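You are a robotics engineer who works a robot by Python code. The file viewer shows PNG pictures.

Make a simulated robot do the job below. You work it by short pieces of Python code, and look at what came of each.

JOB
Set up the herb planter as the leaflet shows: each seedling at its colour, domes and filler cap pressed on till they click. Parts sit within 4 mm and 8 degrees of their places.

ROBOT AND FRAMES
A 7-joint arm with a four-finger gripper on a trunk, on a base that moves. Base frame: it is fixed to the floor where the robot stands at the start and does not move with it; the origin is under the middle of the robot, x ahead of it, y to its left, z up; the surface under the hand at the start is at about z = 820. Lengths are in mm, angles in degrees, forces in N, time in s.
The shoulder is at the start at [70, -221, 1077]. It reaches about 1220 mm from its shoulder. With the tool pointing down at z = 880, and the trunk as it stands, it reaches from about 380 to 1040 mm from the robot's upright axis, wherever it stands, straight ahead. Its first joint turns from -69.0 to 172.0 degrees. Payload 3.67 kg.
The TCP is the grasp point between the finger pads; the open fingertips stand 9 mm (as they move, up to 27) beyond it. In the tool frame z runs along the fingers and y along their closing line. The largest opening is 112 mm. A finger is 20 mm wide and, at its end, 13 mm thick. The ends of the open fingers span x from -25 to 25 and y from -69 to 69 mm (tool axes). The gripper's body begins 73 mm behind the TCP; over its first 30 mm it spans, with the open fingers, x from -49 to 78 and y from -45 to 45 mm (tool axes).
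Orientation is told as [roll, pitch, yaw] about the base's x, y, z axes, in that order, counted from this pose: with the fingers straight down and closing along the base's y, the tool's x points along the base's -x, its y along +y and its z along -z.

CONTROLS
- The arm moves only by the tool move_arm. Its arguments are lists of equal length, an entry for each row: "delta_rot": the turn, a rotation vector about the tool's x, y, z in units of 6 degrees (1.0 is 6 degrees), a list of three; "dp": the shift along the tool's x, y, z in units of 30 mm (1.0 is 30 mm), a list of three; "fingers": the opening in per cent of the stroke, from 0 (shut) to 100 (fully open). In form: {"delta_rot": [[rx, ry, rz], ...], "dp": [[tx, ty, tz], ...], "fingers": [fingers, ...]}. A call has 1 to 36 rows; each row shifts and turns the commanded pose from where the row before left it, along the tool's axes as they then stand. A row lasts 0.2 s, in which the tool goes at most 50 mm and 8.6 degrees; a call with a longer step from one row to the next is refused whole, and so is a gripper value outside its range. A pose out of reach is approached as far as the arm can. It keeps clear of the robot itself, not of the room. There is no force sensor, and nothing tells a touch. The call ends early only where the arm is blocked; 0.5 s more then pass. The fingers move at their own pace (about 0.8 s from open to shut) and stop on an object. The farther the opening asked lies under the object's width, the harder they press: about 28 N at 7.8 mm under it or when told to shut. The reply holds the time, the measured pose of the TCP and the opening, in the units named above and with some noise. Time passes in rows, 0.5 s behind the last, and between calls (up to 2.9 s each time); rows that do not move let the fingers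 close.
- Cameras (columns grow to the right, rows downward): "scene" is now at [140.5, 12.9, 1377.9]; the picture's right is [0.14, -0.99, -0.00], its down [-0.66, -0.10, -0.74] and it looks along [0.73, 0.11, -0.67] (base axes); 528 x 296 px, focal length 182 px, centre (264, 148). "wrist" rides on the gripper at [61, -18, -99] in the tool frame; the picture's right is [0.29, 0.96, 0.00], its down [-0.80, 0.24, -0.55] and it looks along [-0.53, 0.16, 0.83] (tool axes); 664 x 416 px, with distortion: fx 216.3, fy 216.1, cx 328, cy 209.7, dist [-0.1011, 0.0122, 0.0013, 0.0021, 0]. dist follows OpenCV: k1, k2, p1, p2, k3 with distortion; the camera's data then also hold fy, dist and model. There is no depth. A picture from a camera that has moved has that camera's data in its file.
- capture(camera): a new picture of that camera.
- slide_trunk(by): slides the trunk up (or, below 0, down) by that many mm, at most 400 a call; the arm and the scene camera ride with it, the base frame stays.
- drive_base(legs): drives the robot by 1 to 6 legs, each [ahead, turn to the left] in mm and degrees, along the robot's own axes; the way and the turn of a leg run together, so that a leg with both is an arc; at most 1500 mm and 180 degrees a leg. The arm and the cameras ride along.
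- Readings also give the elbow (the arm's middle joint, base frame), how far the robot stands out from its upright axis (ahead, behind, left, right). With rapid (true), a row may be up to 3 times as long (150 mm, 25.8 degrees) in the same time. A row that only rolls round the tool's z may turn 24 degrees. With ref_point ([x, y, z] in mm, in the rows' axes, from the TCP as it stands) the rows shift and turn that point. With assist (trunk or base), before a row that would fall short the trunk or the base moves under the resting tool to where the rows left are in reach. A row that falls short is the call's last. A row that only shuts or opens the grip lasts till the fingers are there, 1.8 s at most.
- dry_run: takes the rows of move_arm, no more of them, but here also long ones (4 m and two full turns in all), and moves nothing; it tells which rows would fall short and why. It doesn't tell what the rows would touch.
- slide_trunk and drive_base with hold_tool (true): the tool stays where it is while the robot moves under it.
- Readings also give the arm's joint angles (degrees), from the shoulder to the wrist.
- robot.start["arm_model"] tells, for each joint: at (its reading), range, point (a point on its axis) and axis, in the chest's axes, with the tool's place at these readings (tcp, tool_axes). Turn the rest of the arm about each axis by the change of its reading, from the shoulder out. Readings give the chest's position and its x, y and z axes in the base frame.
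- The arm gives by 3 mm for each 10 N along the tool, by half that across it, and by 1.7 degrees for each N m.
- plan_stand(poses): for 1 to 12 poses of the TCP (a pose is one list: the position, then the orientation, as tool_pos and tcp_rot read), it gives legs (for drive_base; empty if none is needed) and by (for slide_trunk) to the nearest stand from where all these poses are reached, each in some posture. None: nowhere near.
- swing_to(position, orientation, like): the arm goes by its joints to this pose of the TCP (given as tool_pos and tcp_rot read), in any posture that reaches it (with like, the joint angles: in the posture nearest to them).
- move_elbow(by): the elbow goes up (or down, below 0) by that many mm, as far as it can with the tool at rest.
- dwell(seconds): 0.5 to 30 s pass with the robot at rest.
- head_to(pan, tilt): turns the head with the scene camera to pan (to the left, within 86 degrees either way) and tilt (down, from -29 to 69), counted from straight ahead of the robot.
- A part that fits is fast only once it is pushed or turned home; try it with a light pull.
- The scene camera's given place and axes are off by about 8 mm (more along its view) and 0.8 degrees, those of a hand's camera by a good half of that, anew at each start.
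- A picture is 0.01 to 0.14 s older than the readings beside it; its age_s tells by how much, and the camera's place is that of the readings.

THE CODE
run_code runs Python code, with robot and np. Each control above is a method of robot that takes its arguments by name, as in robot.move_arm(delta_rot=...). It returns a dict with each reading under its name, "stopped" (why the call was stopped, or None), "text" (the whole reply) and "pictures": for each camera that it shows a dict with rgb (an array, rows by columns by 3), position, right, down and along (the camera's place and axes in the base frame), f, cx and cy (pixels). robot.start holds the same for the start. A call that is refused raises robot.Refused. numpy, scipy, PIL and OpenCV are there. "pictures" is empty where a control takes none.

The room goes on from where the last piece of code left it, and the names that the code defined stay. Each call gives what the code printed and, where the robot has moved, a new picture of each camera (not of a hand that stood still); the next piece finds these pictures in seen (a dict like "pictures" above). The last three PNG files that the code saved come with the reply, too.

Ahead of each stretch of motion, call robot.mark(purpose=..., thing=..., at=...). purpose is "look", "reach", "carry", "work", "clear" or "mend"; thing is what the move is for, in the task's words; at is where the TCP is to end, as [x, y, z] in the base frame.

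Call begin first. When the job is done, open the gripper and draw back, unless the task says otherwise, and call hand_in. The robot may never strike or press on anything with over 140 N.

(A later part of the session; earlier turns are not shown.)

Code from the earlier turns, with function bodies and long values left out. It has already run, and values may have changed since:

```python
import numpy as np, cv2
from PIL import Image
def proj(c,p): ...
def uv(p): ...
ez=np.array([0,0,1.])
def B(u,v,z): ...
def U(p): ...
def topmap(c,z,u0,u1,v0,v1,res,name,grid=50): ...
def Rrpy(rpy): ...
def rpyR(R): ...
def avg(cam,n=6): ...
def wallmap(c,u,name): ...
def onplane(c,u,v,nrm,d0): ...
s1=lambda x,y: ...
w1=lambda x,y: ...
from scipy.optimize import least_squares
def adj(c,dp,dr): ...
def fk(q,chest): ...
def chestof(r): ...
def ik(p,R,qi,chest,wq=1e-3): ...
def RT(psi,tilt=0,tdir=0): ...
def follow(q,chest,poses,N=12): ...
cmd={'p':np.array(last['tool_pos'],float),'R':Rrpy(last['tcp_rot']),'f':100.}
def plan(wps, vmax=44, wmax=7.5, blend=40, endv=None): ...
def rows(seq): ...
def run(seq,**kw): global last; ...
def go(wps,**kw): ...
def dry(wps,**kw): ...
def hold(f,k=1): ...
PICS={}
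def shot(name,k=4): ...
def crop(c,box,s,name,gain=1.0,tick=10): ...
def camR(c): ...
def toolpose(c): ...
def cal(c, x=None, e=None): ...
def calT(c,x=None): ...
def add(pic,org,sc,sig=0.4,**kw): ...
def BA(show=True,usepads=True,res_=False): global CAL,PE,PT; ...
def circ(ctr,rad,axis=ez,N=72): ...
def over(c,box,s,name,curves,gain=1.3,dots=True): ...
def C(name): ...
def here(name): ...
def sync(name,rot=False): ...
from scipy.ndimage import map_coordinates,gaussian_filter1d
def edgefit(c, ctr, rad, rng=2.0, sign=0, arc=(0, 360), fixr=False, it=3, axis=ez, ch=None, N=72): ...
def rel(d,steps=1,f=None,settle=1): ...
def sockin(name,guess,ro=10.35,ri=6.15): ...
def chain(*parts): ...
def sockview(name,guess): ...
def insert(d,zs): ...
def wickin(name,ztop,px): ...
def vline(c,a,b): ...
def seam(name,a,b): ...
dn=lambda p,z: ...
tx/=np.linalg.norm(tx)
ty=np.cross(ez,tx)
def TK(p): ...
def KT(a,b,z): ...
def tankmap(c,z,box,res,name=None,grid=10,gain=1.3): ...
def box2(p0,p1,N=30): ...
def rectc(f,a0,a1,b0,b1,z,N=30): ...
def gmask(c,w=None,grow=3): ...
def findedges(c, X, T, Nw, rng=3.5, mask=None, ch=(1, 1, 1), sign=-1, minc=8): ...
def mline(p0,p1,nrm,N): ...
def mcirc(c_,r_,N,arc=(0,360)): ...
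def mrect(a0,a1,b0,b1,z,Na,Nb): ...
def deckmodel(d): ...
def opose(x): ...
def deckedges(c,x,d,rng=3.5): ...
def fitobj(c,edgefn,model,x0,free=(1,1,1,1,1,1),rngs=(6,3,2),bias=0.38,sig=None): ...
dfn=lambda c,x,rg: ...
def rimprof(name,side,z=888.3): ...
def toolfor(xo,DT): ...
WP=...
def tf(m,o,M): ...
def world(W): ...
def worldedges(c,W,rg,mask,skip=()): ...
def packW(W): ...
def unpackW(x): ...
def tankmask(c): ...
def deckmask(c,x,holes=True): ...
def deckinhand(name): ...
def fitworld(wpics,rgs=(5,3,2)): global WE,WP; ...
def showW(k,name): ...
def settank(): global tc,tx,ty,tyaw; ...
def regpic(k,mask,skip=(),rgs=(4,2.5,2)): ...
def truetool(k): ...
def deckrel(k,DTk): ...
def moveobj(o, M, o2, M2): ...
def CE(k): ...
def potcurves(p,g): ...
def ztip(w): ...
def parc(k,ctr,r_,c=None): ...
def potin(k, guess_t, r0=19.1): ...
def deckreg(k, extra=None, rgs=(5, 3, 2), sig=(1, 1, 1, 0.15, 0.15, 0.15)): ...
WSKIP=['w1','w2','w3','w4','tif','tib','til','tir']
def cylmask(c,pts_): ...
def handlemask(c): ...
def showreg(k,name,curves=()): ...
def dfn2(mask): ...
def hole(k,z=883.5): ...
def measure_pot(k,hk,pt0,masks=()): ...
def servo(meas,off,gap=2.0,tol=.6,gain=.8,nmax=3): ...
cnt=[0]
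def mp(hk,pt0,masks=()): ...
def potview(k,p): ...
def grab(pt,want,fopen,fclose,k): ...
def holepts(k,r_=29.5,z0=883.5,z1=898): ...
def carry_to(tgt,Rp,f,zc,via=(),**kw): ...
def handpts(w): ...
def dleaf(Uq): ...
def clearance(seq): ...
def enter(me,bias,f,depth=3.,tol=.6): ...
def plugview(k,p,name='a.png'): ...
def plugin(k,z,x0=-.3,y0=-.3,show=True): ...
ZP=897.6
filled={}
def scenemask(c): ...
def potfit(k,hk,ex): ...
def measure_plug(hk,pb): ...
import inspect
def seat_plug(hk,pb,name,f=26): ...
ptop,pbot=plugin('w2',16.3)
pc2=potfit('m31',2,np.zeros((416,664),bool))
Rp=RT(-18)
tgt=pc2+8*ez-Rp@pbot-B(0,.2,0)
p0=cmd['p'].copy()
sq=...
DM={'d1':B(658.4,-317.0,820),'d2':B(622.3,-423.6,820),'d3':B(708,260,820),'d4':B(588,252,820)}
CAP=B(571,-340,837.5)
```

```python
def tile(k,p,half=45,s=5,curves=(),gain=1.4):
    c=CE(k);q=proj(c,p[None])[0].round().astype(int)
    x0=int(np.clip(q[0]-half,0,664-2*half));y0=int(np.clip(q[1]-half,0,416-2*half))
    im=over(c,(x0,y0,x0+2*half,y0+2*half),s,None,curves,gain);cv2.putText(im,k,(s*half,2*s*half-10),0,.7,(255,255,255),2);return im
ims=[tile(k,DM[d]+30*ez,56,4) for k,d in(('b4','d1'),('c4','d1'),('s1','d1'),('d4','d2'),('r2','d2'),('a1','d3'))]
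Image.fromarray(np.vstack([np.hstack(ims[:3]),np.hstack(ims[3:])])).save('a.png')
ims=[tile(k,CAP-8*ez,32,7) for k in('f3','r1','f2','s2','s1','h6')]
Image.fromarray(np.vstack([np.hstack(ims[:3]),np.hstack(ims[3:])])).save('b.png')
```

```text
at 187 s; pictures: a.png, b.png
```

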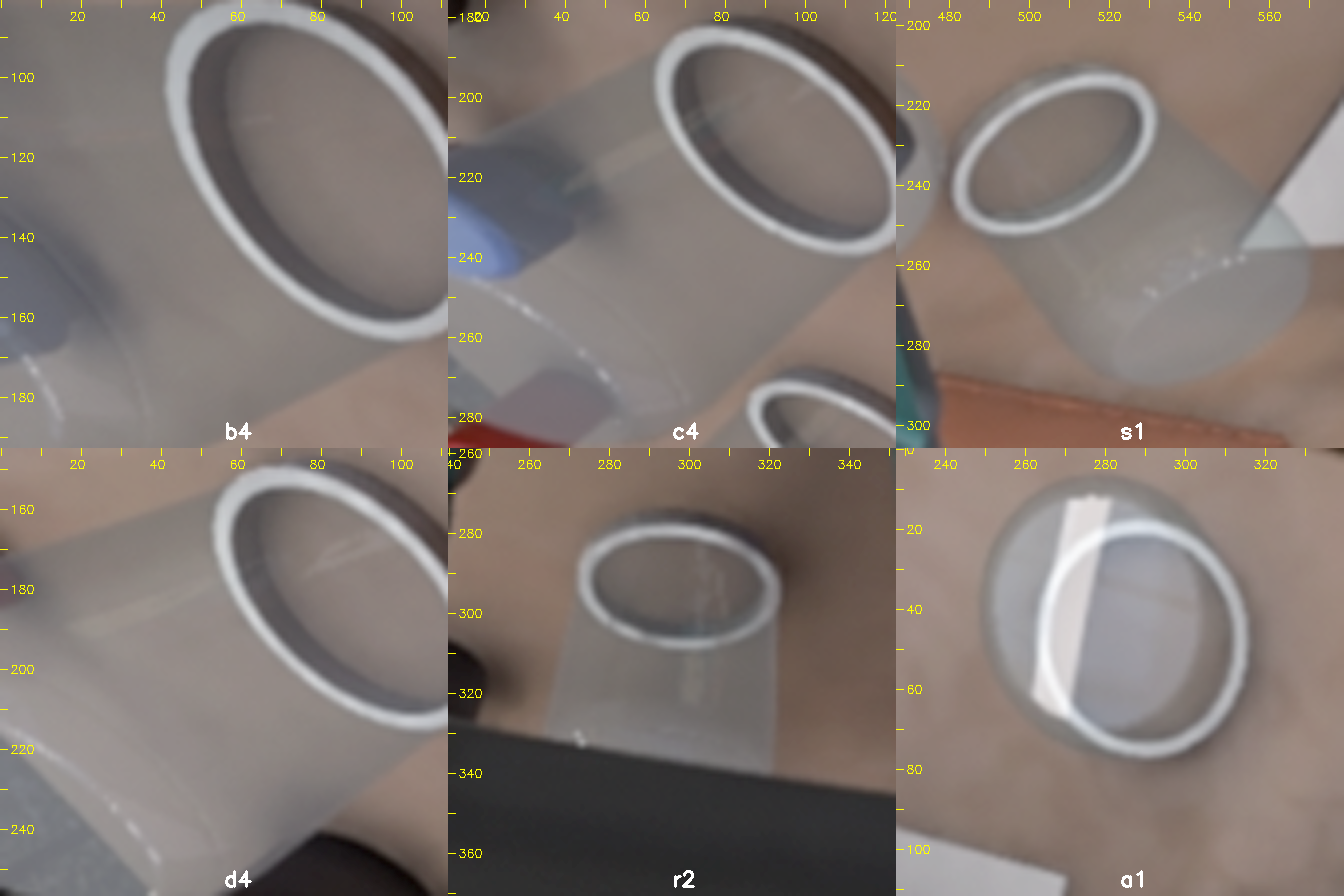

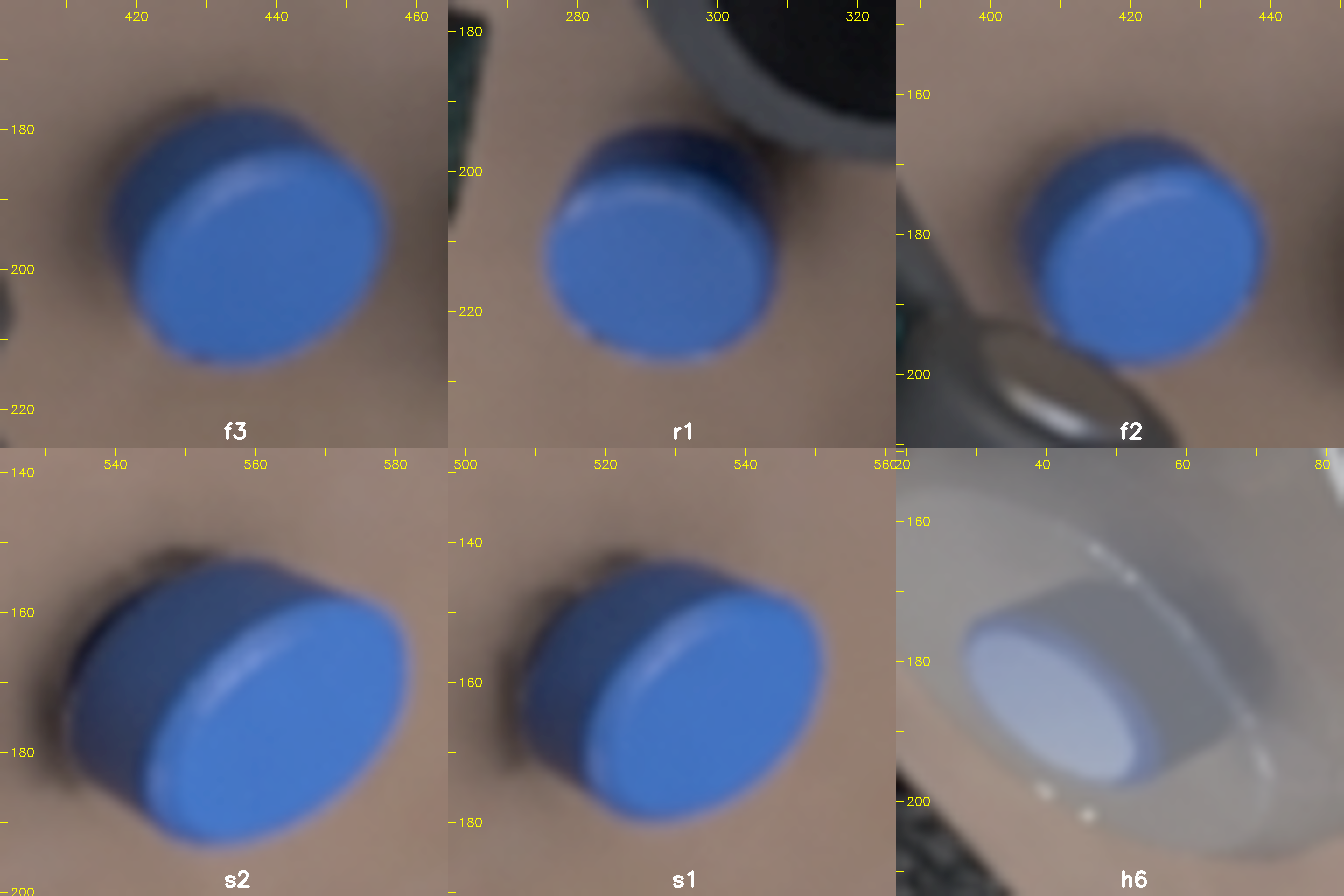

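```python
def dcur(p,H=60,R=27.5): return [circ(p+6*ez,27.8),circ(p+(H-5)*ez,R),circ(p+H*ez,R-5),circ(p,27.8)]
ims=[tile(k,DM[d]+30*ez,60,5,dcur(DM[d]),1.0) for k,d in(('c4','d1'),('s1','d1'),('h6','d1'),('h6','d2'))]
Image.fromarray(np.vstack([np.hstack(ims[:2]),np.hstack(ims[2:])])).save('a.png')
def ccur(p,R=15): return [circ(p-2*ez,R),circ(p-14*ez,R),circ(dn(p,820),11.5)]
ims=[tile(k,CAP-8*ez,32,7,ccur(CAP)) for k in('f3','r1','f2','s2','s1','h6')]
Image.fromarray(np.vstack([np.hstack(ims[:3]),np.hstack(ims[3:])])).save('b.png')
```

```text
at 187 s; pictures: a.png, b.png
```

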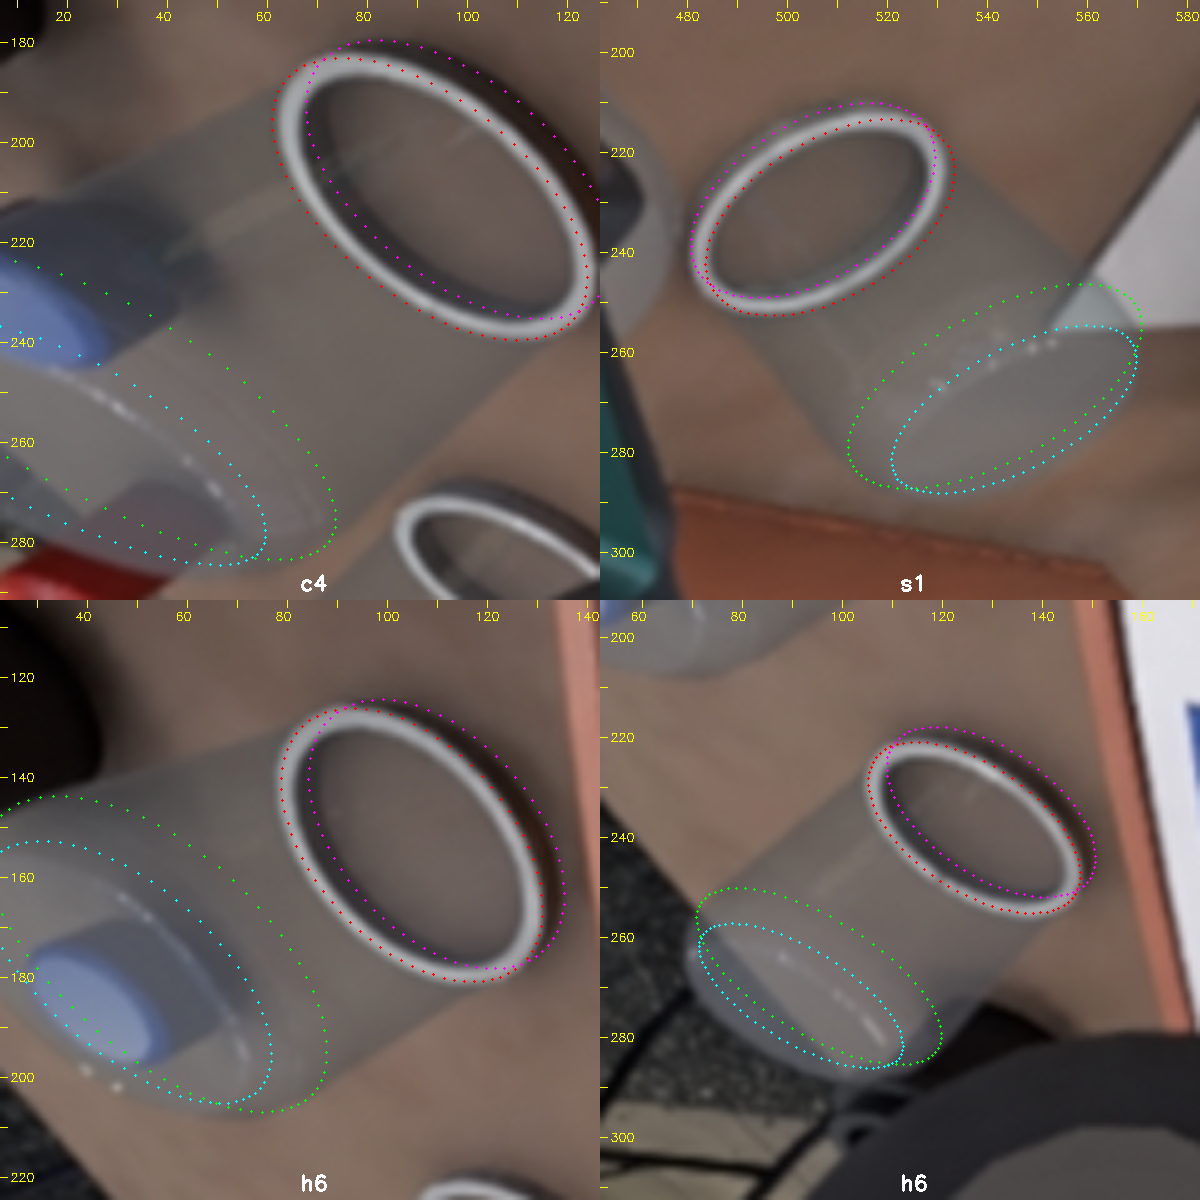

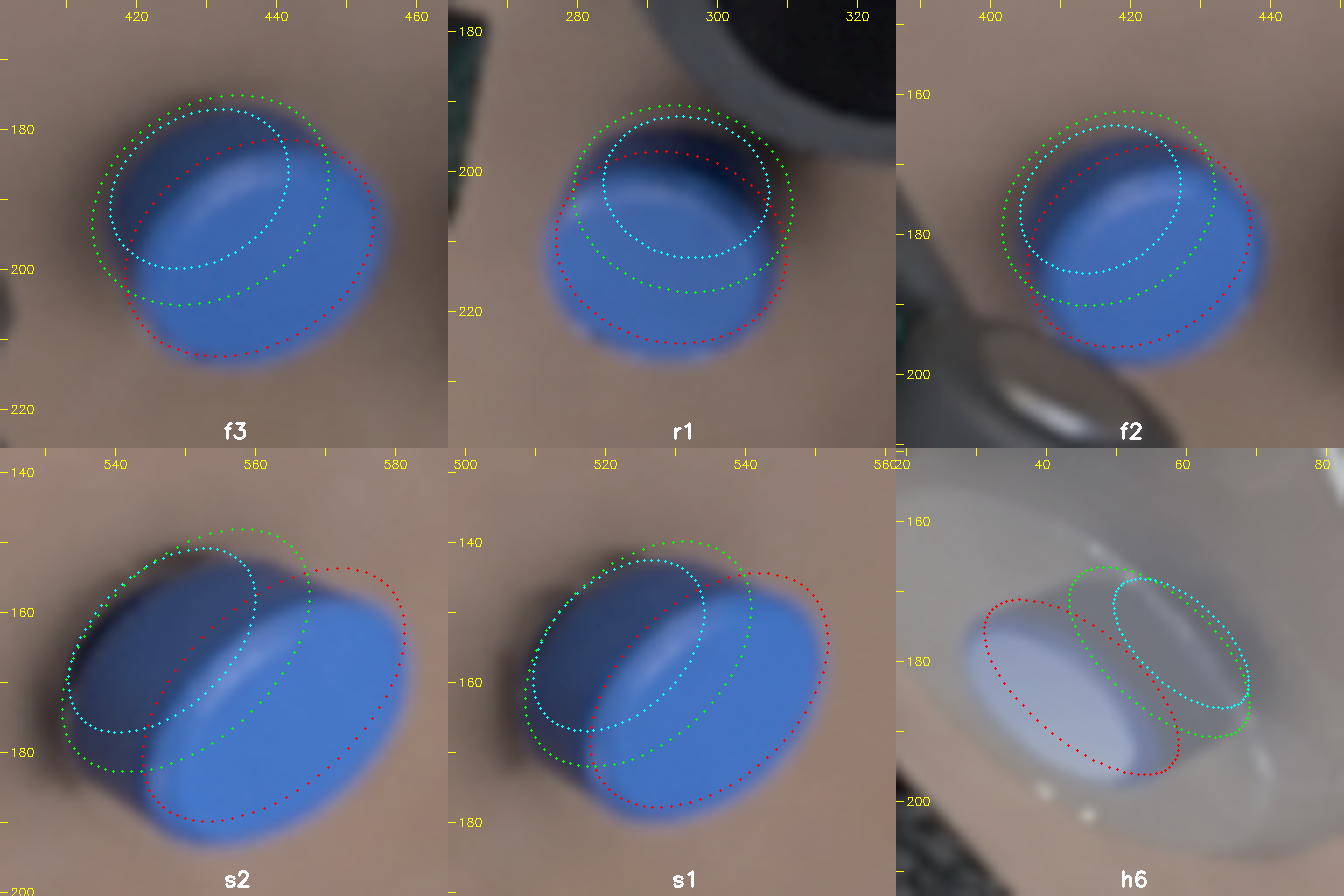

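```python
print(type(WP)); 
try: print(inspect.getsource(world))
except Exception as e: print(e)
print(WP)
def ridge(c,ctr,R,r0,rng=3.0,mask=None,N=90,minc=12):
    # bright ring: points of the ridge in the picture; R: ring axes (columns)
    t=np.linspace(0,2*np.pi,N,endpoint=False);D=np.cos(t)[:,None]*R[:,0]+np.sin(t)[:,None]*R[:,1]
    X=ctr+r0*D;q=proj(c,X);qt=proj(c,X+np.cross(R[:,2],D)*.5)-q
    nn=np.c_[-qt[:,1],qt[:,0]];nn/=np.linalg.norm(nn,axis=1)[:,None];nn*=np.sign((nn*(proj(c,X+D*.5)-q)).sum(1))[:,None]
    g=c['rgb'].astype(float).min(2);rr=np.arange(-rng-4,rng+4.01,.125)
    pp=q[:,None]+rr[None,:,None]*nn[:,None];V=map_coordinates(g,[pp[...,1],pp[...,0]],order=3,mode='nearest')
    hw=np.abs(((proj(c,X+D*1.5)-q)*nn).sum(1))
    G=np.gradient(gaussian_filter1d(V,3,axis=1),axis=1)*8;out=[]
    for i in range(N):
        if not(5<q[i,0]<658 and 5<q[i,1]<410): continue
        k=int(round(max(hw[i],1.2)*8));sc=np.minimum(np.roll(G[i],k),-np.roll(G[i],-k))+.25*(np.roll(G[i],k)-np.roll(G[i],-k));sc[np.abs(rr)>rng]=-99
        j=sc.argmax()
        if sc[j]<minc or abs(rr[j])>rng-.2: continue
        a=j-k-6+G[i,max(j-k-6,0):j-k+7].argmax();b=j+k-6+G[i,j+k-6:j+k+7].argmin()
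        e=q[i]+nn[i]*(rr[a]+rr[min(b,len(rr)-1)])/2
        if mask is not None and mask[int(np.clip(e[1],0,415)),int(np.clip(e[0],0,663))]: continue
        out.append((i,*e))
    out=np.array(out);i=out[:,0].astype(int);return D[i],out[:,1:],nn[i]
def ringfit(c,ctr,r0,R=np.eye(3),sz=.01,sr=.01,mask=None,rgs=(5,2.5,1.5)):
    c0=np.array(ctr,float);y=np.r_[c0,r0]
    for rg in rgs:
        D,q,nn=ridge(c,y[:3],R,y[3],rg,mask)
        o=least_squares(lambda y:np.r_[((q-proj(c,y[:3]+y[3]*D))*nn).sum(1)/.3,(y[:3]-c0)@R[:,2]/sz,(y[3]-r0)/sr],y,loss='cauchy');y=o.x
    return y,len(q),np.median(np.abs(o.fun[:-2]))*.3
for k,d in(('c4','d1'),('s1','d1'),('h6','d1'),('b4','d1'),('h6','d2'),('r2','d2'),('d4','d2'),('a1','d3'),('a1','d4')):
    try:
        y,nq,rs=ringfit(CE(k),DM[d]+5*ez,26.2,sr=3,mask=gmask(PICS[k]));print(k,d,U(y[:3]),y[3].round(2),nq,rs.round(2))
    except Exception as e: print(k,d,e)
```

```text
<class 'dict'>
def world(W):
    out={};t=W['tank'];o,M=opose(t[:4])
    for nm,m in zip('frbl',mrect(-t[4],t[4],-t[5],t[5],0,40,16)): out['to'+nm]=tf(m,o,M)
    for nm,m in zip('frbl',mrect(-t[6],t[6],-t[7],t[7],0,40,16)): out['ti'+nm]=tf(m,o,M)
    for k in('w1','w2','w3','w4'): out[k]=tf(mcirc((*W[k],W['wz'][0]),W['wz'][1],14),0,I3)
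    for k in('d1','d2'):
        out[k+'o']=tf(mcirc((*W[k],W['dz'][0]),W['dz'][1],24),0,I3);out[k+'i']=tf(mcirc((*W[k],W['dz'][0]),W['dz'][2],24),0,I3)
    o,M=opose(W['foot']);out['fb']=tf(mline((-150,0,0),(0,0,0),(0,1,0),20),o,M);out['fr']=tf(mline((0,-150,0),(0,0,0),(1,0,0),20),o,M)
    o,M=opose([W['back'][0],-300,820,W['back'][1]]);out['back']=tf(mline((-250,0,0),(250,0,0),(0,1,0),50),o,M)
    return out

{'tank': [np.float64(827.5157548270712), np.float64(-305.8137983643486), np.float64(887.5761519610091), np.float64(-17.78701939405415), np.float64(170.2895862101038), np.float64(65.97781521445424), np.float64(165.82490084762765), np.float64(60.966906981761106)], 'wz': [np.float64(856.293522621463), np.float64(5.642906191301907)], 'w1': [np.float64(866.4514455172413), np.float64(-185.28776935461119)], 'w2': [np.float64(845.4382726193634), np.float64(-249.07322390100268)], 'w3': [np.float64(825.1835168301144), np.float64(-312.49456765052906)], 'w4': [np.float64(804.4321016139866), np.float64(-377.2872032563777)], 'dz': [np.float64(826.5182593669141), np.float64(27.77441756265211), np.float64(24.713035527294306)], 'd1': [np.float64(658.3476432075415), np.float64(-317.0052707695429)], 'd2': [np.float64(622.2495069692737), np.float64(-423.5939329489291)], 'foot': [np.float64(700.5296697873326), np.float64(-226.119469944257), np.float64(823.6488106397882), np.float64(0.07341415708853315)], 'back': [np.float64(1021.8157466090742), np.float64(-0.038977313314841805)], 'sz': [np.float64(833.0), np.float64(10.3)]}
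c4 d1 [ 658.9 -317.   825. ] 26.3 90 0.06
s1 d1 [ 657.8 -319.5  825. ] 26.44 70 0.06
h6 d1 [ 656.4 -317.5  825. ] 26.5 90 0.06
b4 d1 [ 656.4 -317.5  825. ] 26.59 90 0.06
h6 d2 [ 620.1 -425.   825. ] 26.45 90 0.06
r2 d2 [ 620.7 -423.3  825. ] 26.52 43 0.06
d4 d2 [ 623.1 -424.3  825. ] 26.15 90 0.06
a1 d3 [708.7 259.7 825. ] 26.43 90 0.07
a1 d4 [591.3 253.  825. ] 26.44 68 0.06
at 187 s; pictures: none, as the robot has not moved
```

```python
RD=26.25;ZR=826.
p0=cmd['p'].copy();Rg=RT(-108)
pg=dn(DM['d2'],918)
sq=chain([(p0-ez*.5,cmd['R'],40)],('go',[(dn(p0,990),None,44),(dn(pg,975),Rg,64),(pg,Rg,64)],dict(blend=32)))
clearance(sq+[(dn(pg,878),Rg,64)])
for p,R,f in sq: print(U(p).round(),end=' ')
print(robot.dry_run(**rows(sq))['text'][:200])
robot.mark(purpose="clear",thing="yellow seedling",at=dn(p0,990).tolist())
run(sq[:3])
robot.mark(purpose="reach",thing="dome",at=dn(pg,878).tolist())
run(sq[3:])
c=shot('x1');ct=calT(c)
tp,Rt=toolpose(c);g=Rt.T@(dn(DM['d2'],ZR)-tp);print(g)
y,nq,rs=ringfit(ct,g,RD,sz=3,mask=gmask(c,grow=1));print(y,nq,rs)
def dcT(p): return [circ(p,27.8),circ(p,24.7),circ(p-[0,0,50],27.5),circ(p-[0,0,56],22),circ(p+[0,0,6],27.8)]
over(ct,(240,90,420,270),6,'a.png',dcT(y[:3]),1.3)
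```

```text
leaflet: hand (np.float64(71.0), 8, [80.0, 3.0, -100.0]) arm (143, 0) wall 155 q end [124.  49.   4. 125.  71.  30.  -2.] rows 19
[ 823. -313.  925.] [ 823. -313.  944.] [ 819. -315.  980.] [ 808. -322.  987.] [ 793. -330.  988.] [ 777. -338.  987.] [ 761. -347.  985.] [ 746. -356.  984.] [ 730. -364.  983.] [ 714. -373.  982.] [ 698. -382.  981.] [ 682. -391.  979.] [ 666. -399.  978.] [ 651. -408.  977.] [ 636. -416.  975.] [ 624. -423.  961.] [ 622. -424.  933.] [ 622. -424.  918.] every row is in reach
t 189.2 rows 3 U [ 820.3 -312.3  981. ] err [1.4 3.1 1.1] rot [0.29, -0.09, 0.3] w 49.3 q [ 120.   39.   27.  109.  104.   44. -111.] elb [ 576. -558. 1539.] chest z 1358.1 None
t 192.7 rows 15 U [ 621.2 -422.3  916.4] err [-1.1  1.3 -1.6] rot [0.1, -0.03, 0.3] w 71.2 q [130.  48.   1. 128.  76.  31.  -6.] elb [ 489. -625. 1553.] chest z 1358.1 None
[ 1.7 -0.1 91.1]
[ 0.  -0.1 90.8 26.3] 89 0.06395292387366894
at 193 s; pictures: scene, wrist, a.png
```

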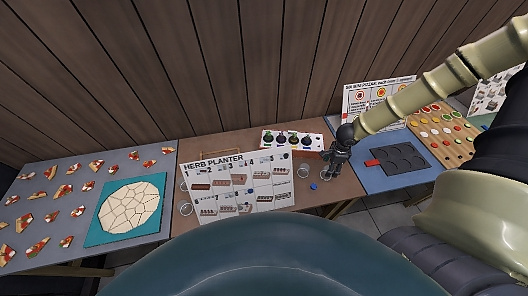

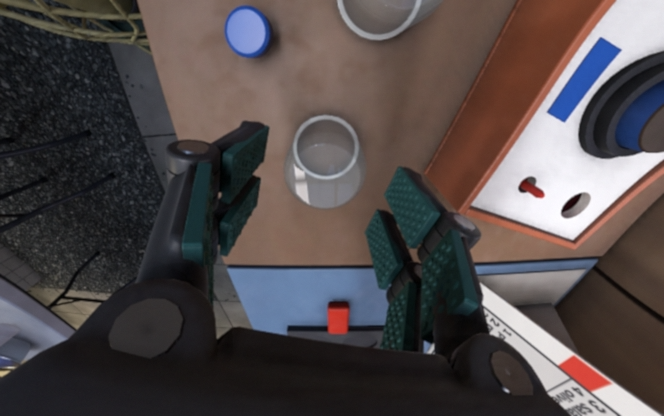

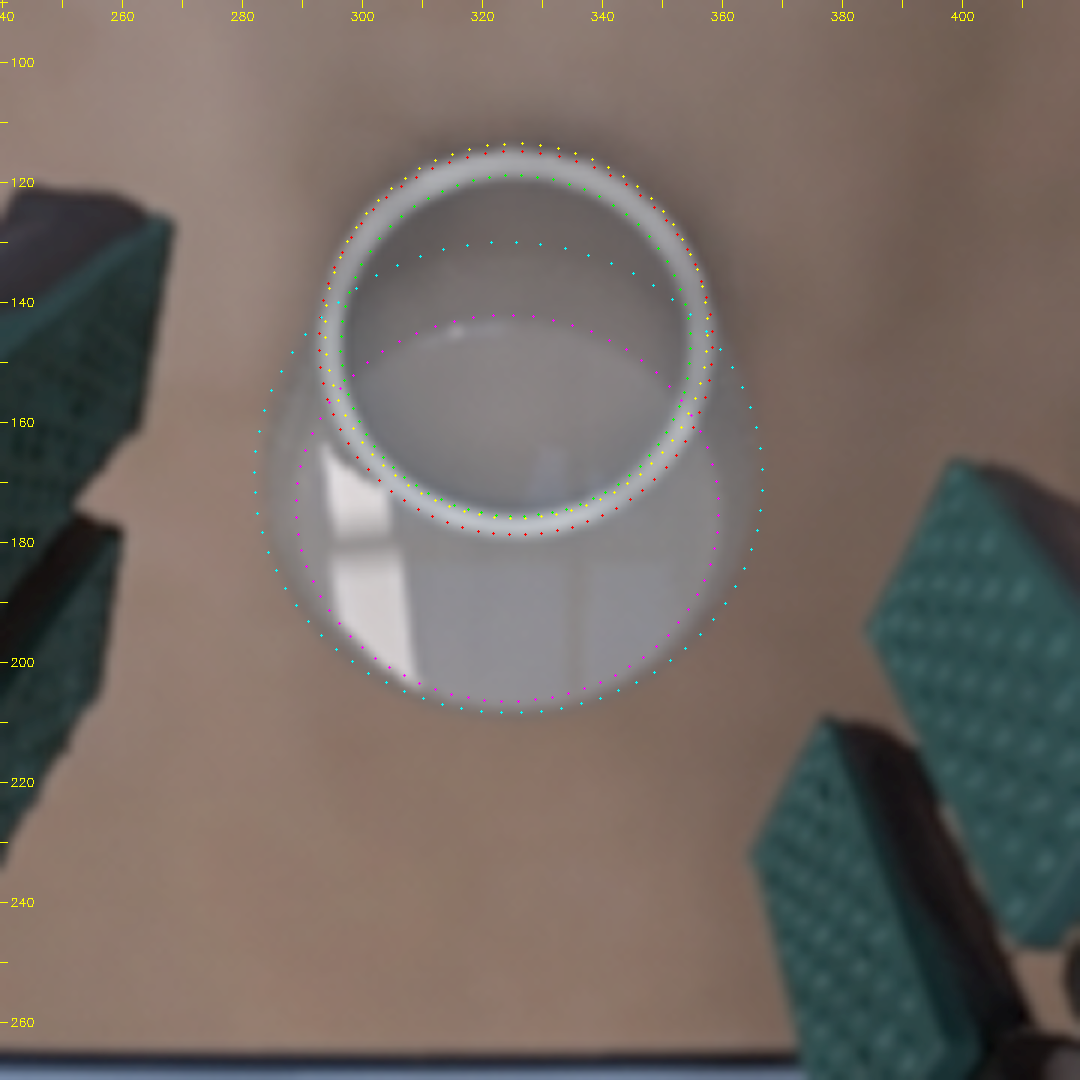

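```python
c=grab(y[:3],[-.4,-.3,52],60,40,'x2');ct=calT(c)
yd,nq,rs=ringfit(ct,[-.4,-.3,52],RD,sz=3,mask=gmask(c,grow=1));print(yd,nq,rs)
over(ct,(240,90,420,270),6,'a.png',dcT(yd[:3]),1.3)
```

```text
t 194.4 rows 5 U [ 623.5 -422.7  879. ] err [ 0.9  0.5 -0.2] rot [0.22, 0.03, 0.3] w 55.0 q [124.  48.   4. 125.  72.  30.  -2.] elb [ 513. -627. 1518.] chest z 1358.1 None
[-1.3 -0.3 51.9 26.3] 90 0.06448222176367613
at 194 s; pictures: scene, wrist, a.png
```

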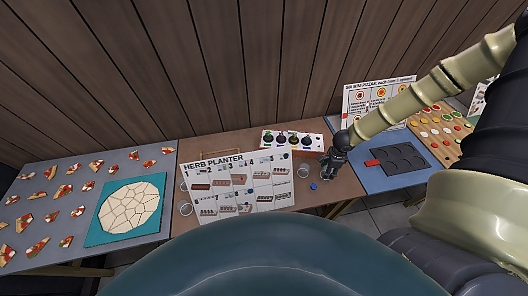

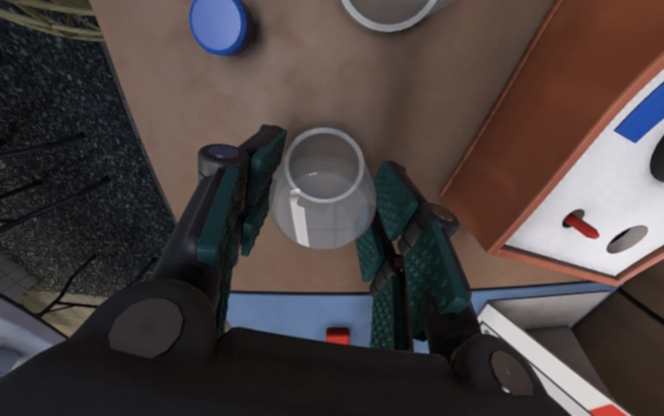

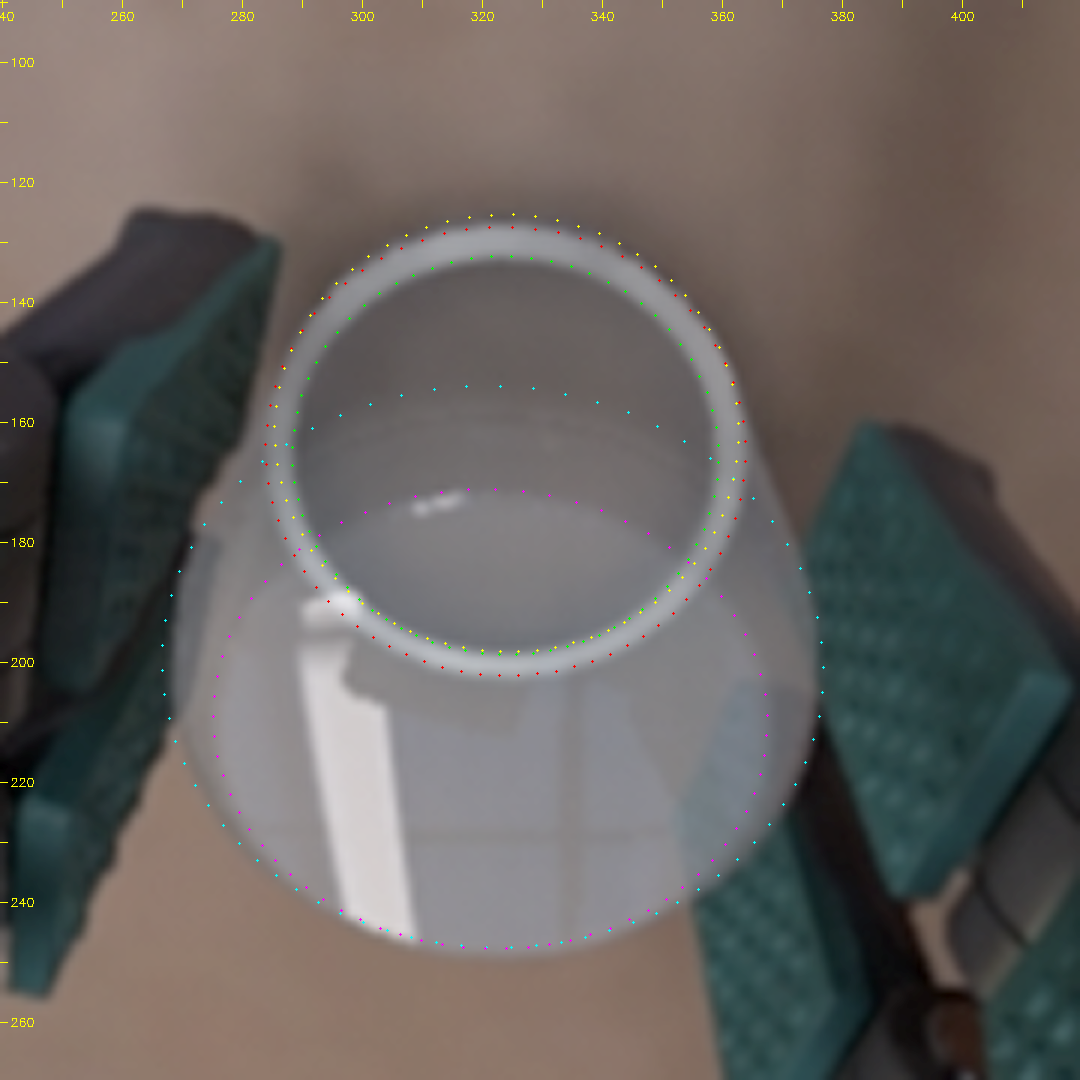

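```python
WSKIP+=['d2o','d2i']
PC={3:hole(3,ZP)-.5*tx-1.8*ty,2:hole(2,ZP)+.2*tx-1.15*ty,0:hole(0,ZP)-.1*tx-.4*ty}
PC[1]=potfit('m31',1,np.zeros((416,664),bool))
pb=yd[:3]+[0,0,6]
Rp=RT(-108)
tgt=PC[3]+7*ez-Rp@pb-B(0.2,.3,-.3)
p0=cmd['p'].copy()
sq=chain(('go',[(dn(p0,975),None,None),(dn(tgt,1022),Rp,None),(tgt+ez*10,Rp,None)],dict(blend=22)),[(tgt+ez*3.5,Rp,40),(tgt,Rp,40)])
clearance(sq)
for p,R,f in sq: print(U(p).round(),round(np.linalg.norm(dn(p-tgt,0))),end=' ')
assert all(np.linalg.norm(dn(p-tgt,0))>55 or p[2]>1003 or np.linalg.norm(dn(p-tgt,0))<.5 for p,R,f in sq)
robot.mark(purpose="carry",thing="dome",at=(tgt-15*ez).tolist())
run(sq)
c=shot('y1');ct=calT(c)
yd,nq,rs=ringfit(ct,yd[:3],RD,sz=3,mask=gmask(c,grow=1),rgs=(2.5,1.5));print(yd,nq,rs)
crop(c,(240,90,420,270),6,'a.png',1.5);
```

```text
pot 1 off from hole [ 0.9 -1. ] [50, 25, 23] [np.float64(0.4), np.float64(-0.39), np.float64(-0.17)]
leaflet: hand (np.float64(90.0), 4, [80.0, -38.0, -80.0]) arm (151, 0) wall 178 q end [124.  38.  16. 109. 108.  37. -28.] rows 11
[ 623. -423.  899.] 187 [ 623. -423.  938.] 187 [ 635. -420.  977.] 175 [ 675. -410.  989.] 133 [ 716. -399.  999.] 91 [ 756. -388. 1010.] 49 [ 797. -378. 1016.] 7 [ 804. -376.  988.] 0 [ 804. -376.  973.] 0 [ 804. -376.  966.] 0 [ 804. -376.  963.] 0 t 197.0 rows 11 U [ 803.5 -373.9  961.8] err [-0.4  2.1 -1. ] rot [0.22, 0.03, 0.3] w 55.0 q [124.  39.  18. 109. 107.  38. -28.] elb [ 561. -562. 1555.] chest z 1357.6 None
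[-1.2 -0.6 52.7 26.2] 40 0.1265543316577814
at 197 s; pictures: scene, wrist, a.png
```

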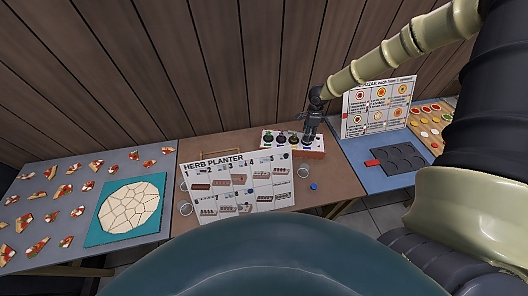

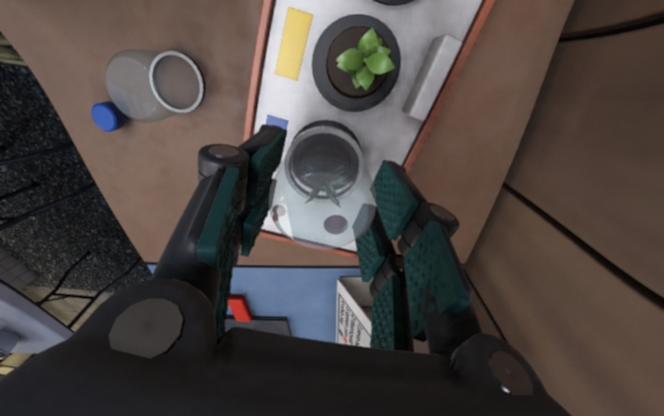

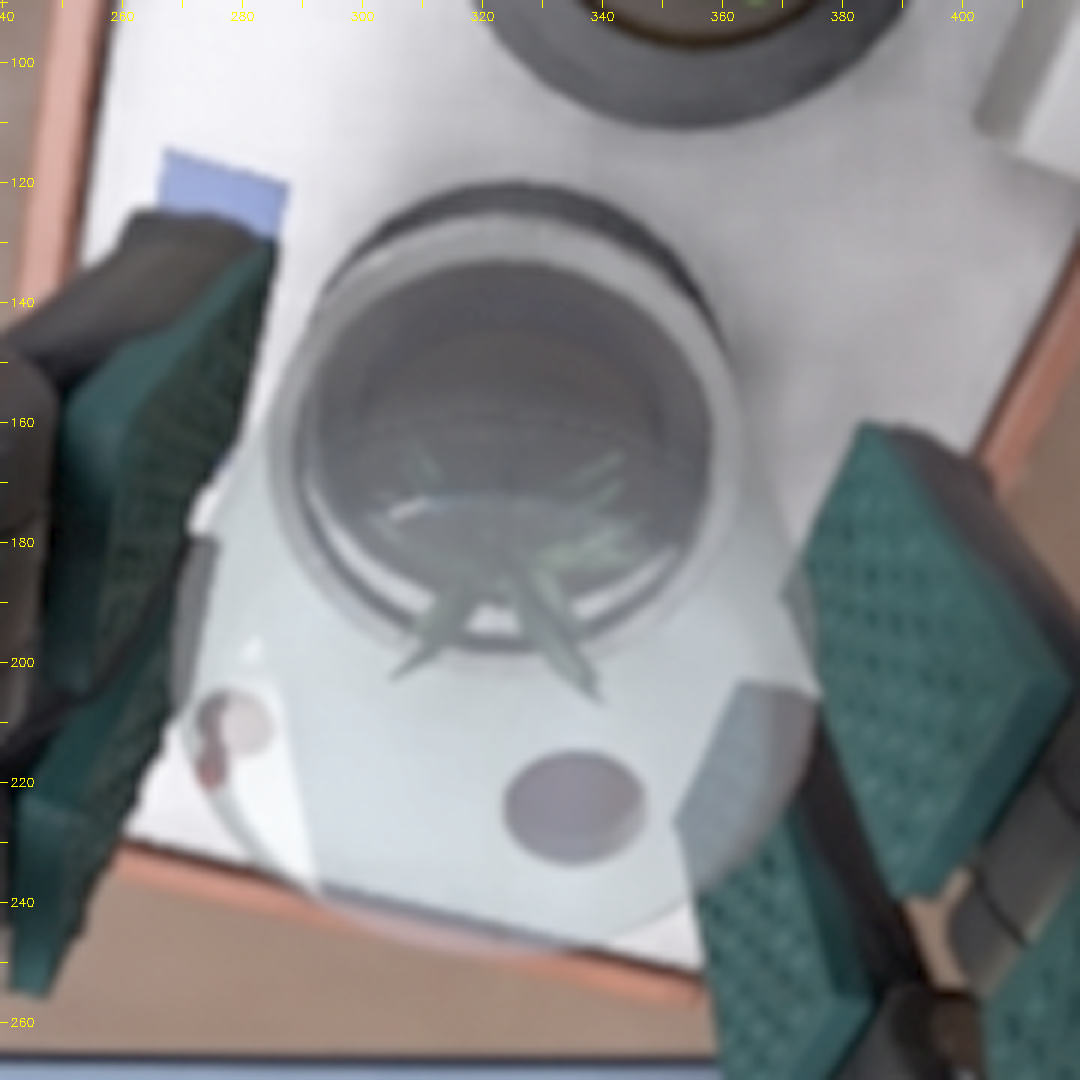

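```python
def ringmask(ct,pb,grow=1):
    m=np.zeros((416,664),np.uint8)
    for dz in np.linspace(-6,0,4):
        for r_ in np.linspace(24.7,27.9,5):
            cv2.polylines(m,[(proj(ct,circ(pb+[0,0,dz],r_))*8).round().astype(np.int32)],True,1,1,cv2.LINE_8,3)
    return cv2.dilate(m,np.ones((2*grow+1,)*2,np.uint8))>0
def flangefit(k,hk,ex,zl=0):
    c=CE(k);m=gmask(PICS[k],grow=1)|ex;h=PC[hk];p=np.zeros(2);cp=c['position']
    for rg in(3,2):
        XX=[];Q=[];NN=[]
        for r_,z,sg,side,mc in((28.6,883.8,1,1,10),(28.6,889.6,1,-1,8)):
            X,T,Nw=mcirc(dn(h,z+zl)+[*p,0],r_,120);f=((cp-X)*Nw).sum(1);ii=np.where(f*side>=0)[0]
            i,q,nn=findedges(c,X[ii],T[ii],Nw[ii],rg,m,(0,0,1),sg,mc);XX.append(X[ii][i]-[*p,0]);Q.append(q);NN.append(nn)
        ns=[len(x) for x in XX];XX=np.vstack(XX);Q=np.vstack(Q);NN=np.vstack(NN)
        o=least_squares(lambda y:np.r_[((Q-proj(c,XX+[*y,0]))*NN).sum(1)/.5,y/.5],p,loss='cauchy');p=o.x
    r_=o.fun[:-2]*.5;sp=np.split(r_,np.cumsum(ns)[:-1])
    print(' pot',hk,'off from PC',np.array([np.r_[p,0]@tx,np.r_[p,0]@ty]).round(2).tolist(),ns,[float(np.median(s_).round(2)) if len(s_) else None for s_ in sp]);return h+[*p,0]
def measure_dome(hk,pb,fit=True):
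    cnt[0]+=1;k='m%d'%cnt[0];c=shot(k,3);ct=calT(c)
    ex=cylmask(ct,[circ(pb,27.8),circ(pb-[0,0,58],27.5)])
    deckreg(k,ex|scenemask(cal(c)),sig=(1.5,1.5,1.5,.15,.15,.15))
    pc=flangefit(k,hk,ringmask(ct,pb)) if fit else PC[hk]
    tp,Rt=truetool(k);off=tp+Rt@pb-pc
    print(' off(a,b,z)',np.array([off@tx,off@ty,off[2]]),'true-cmd',U(tp-cmd['p']))
    q=tp+Rt@pb
    over(CE(k),(260,100,390,230),8,'a.png',[circ(dn(pc,889.6),28.6),circ(dn(pc,883.8),28.6),circ(q+6*ez,24.7),circ(q+56*ez,27.3)],1.5)
    return off
off=measure_dome(3,pb)
showreg('m%d'%cnt[0],'b.png')
```

```text
reg m46 [0.62, 0.57, 1.02, -0.25, 0.03, -0.07] 21 114 0.14
 pot 3 off from PC [-0.33, 0.07] [40, 26] [-0.14, -0.36]
 off(a,b,z) [-0.7 -0.5  6.1] true-cmd [ 0.3  1.5 -1.2]
at 197 s; pictures: a.png, b.png
```

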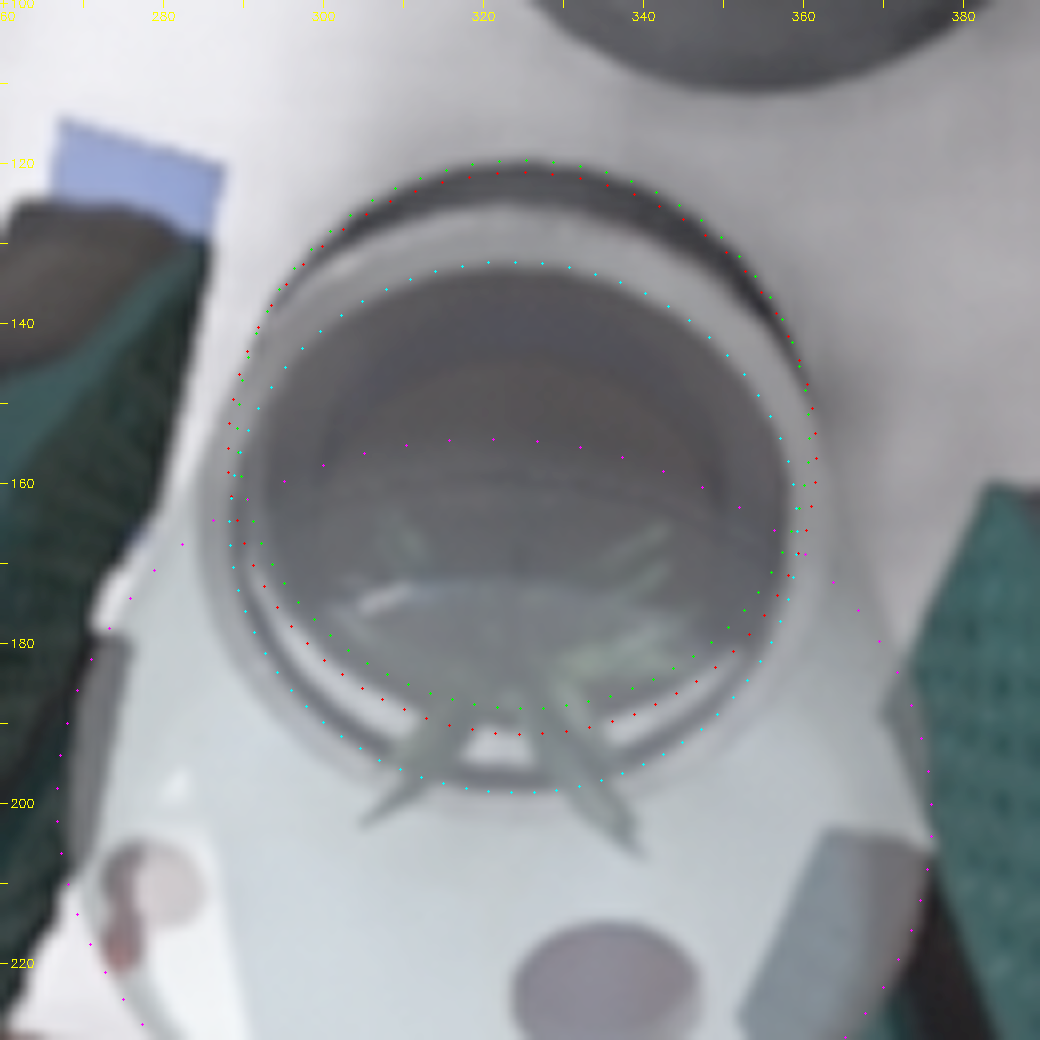

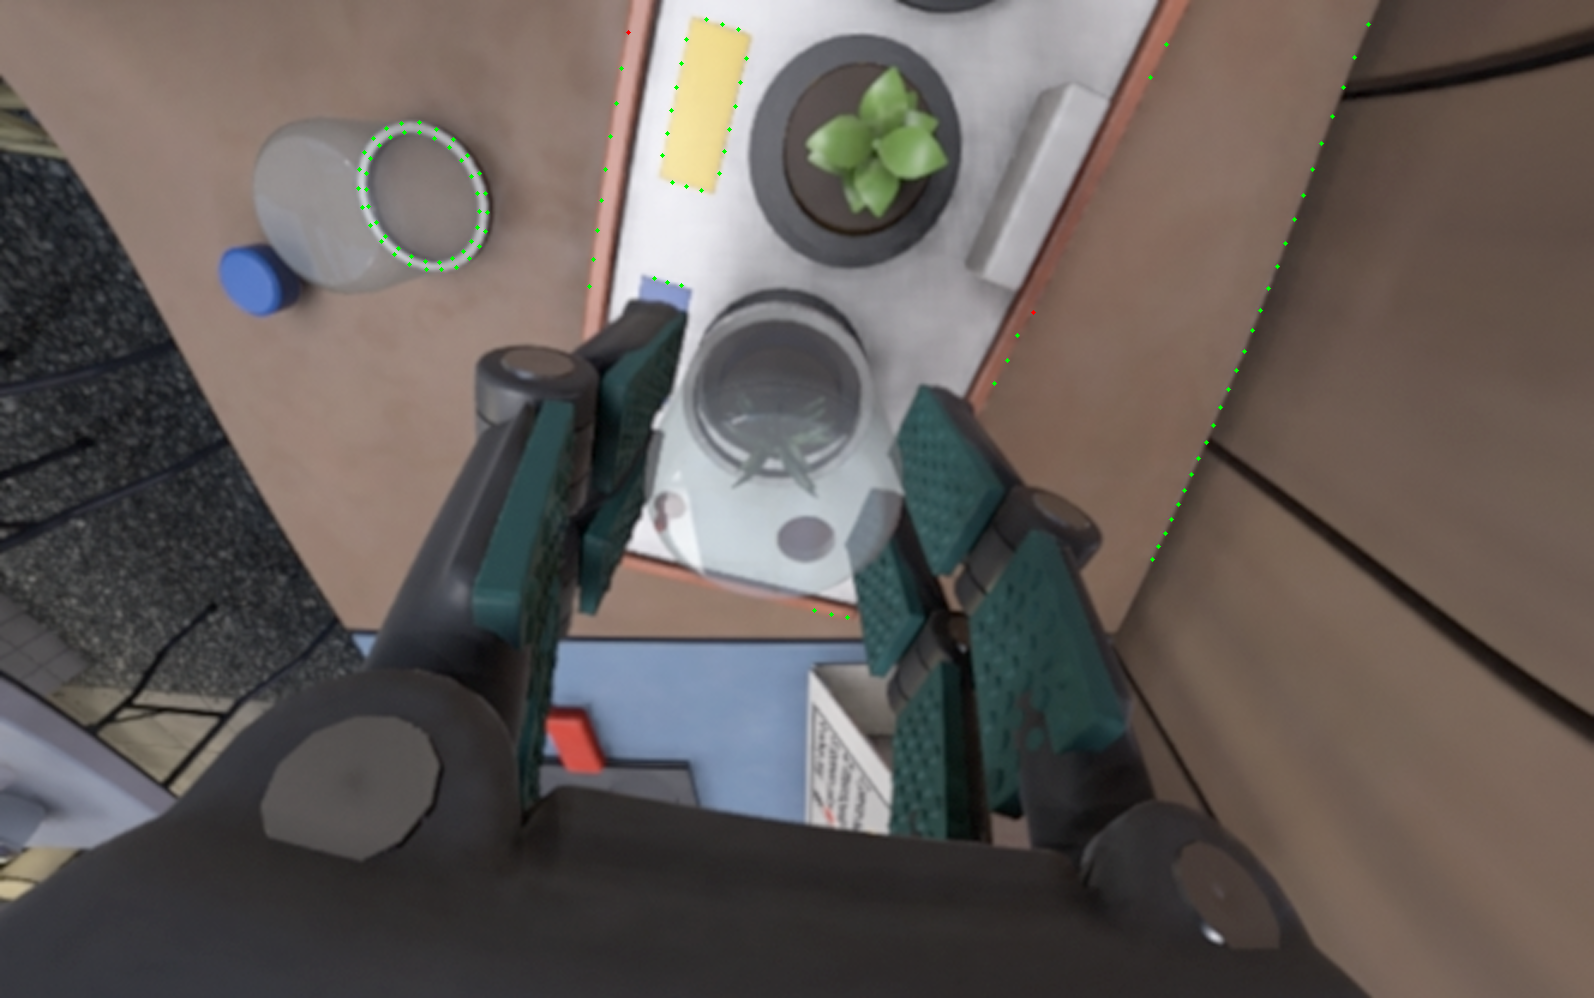

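```python
PC[3]=PC[3]-.2*tx
p0=cmd['p'].copy();d=-(off[0]*tx+off[1]*ty)*.7;h=off[2]+4.0
robot.mark(purpose="work",thing="dome onto its pot",at=(p0-14*ez).tolist())
run([(p0+d-ez*h*.4,cmd['R'],40),(p0+d-ez*h*.8,cmd['R'],40),(p0+d-ez*h,cmd['R'],40)])
off=measure_dome(3,pb,False)
```

```text
t 198.0 rows 3 U [ 804.1 -373.3  951.8] err [ 0.9  2.8 -0.8] rot [0.22, 0.03, 0.3] w 55.0 q [123.  39.  18. 109. 107.  37. -27.] elb [ 568. -560. 1549.] chest z 1357.6 None
reg m47 [-0.88, 1.38, 1.18, -0.27, 0.02, -0.03] 20 120 0.14
 off(a,b,z) [-0.8 -0.2 -3.6] true-cmd [ 1.   1.6 -0.8]
at 198 s; pictures: scene, wrist, a.png
```

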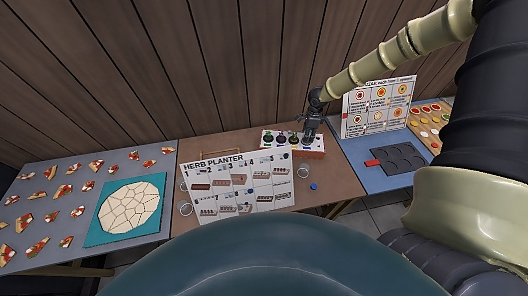

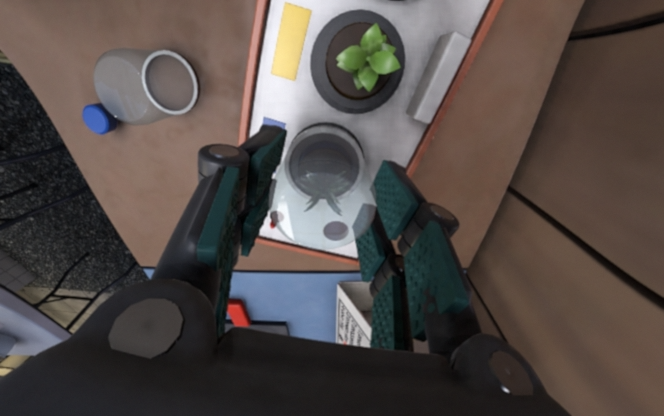

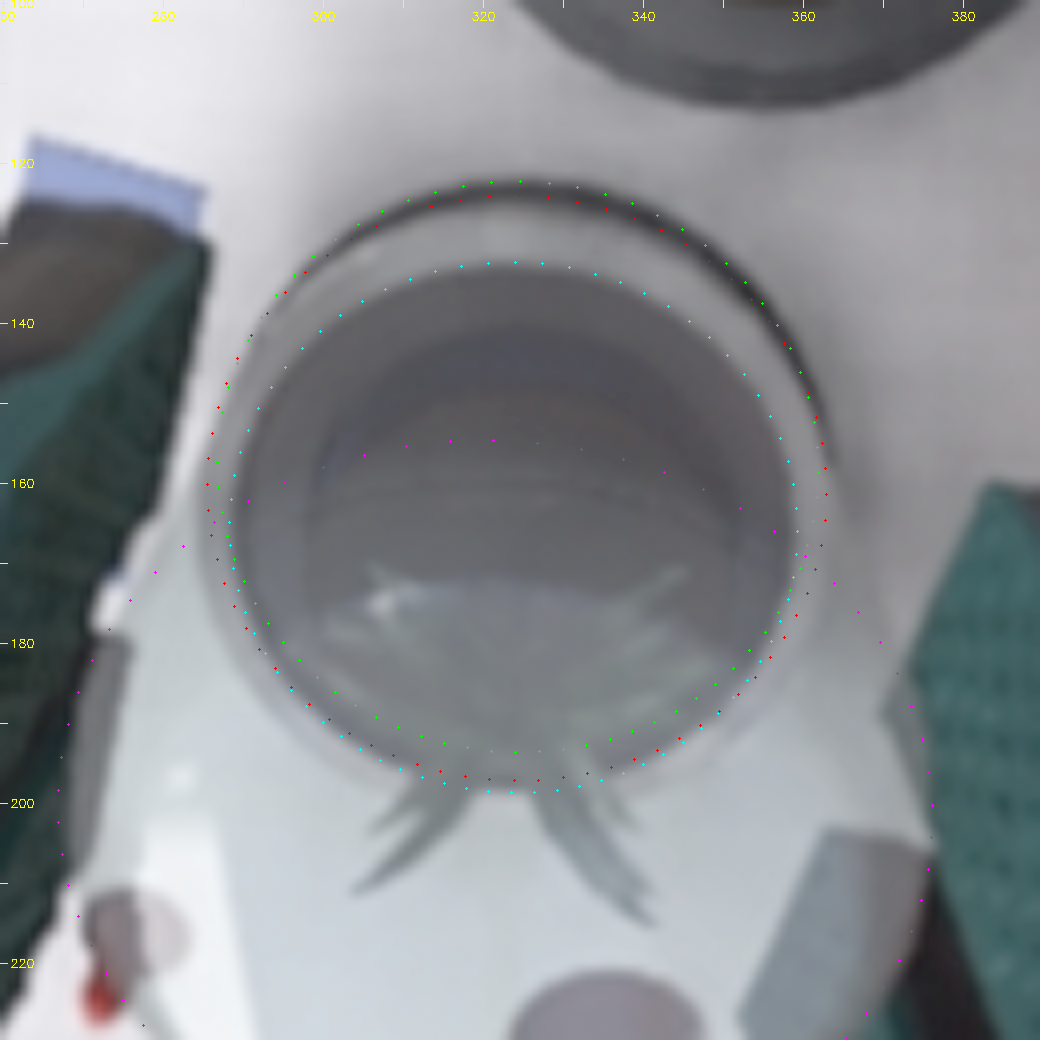

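```python
p0=cmd['p'].copy();pfree=p0.copy();offfree=off.copy()
D=off[2]+8+7.5
robot.mark(purpose="work",thing="press the dome till it clicks",at=(p0-(off[2]+8)*ez).tolist())
run([(p0-ez*D*z,cmd['R'],40) for z in(.3,.6,.85,1)])
off=measure_dome(3,pb,False)
```

```text
t 198.9 rows 4 U [ 804.1 -374.4  946.7] err [0.9 1.8 6. ] rot [0.03, -0.22, 0.1] w 55.0 q [122.  38.  17. 108. 107.  36. -27.] elb [ 573. -553. 1547.] chest z 1357.9 None
reg m48 [1.19, 0.39, -0.59, -0.34, 0.15, -0.0] 18 114 0.11
 off(a,b,z) [-0.2  0.  -7.9] true-cmd [1.  1.1 6.8]
at 199 s; pictures: scene, wrist, a.png
```

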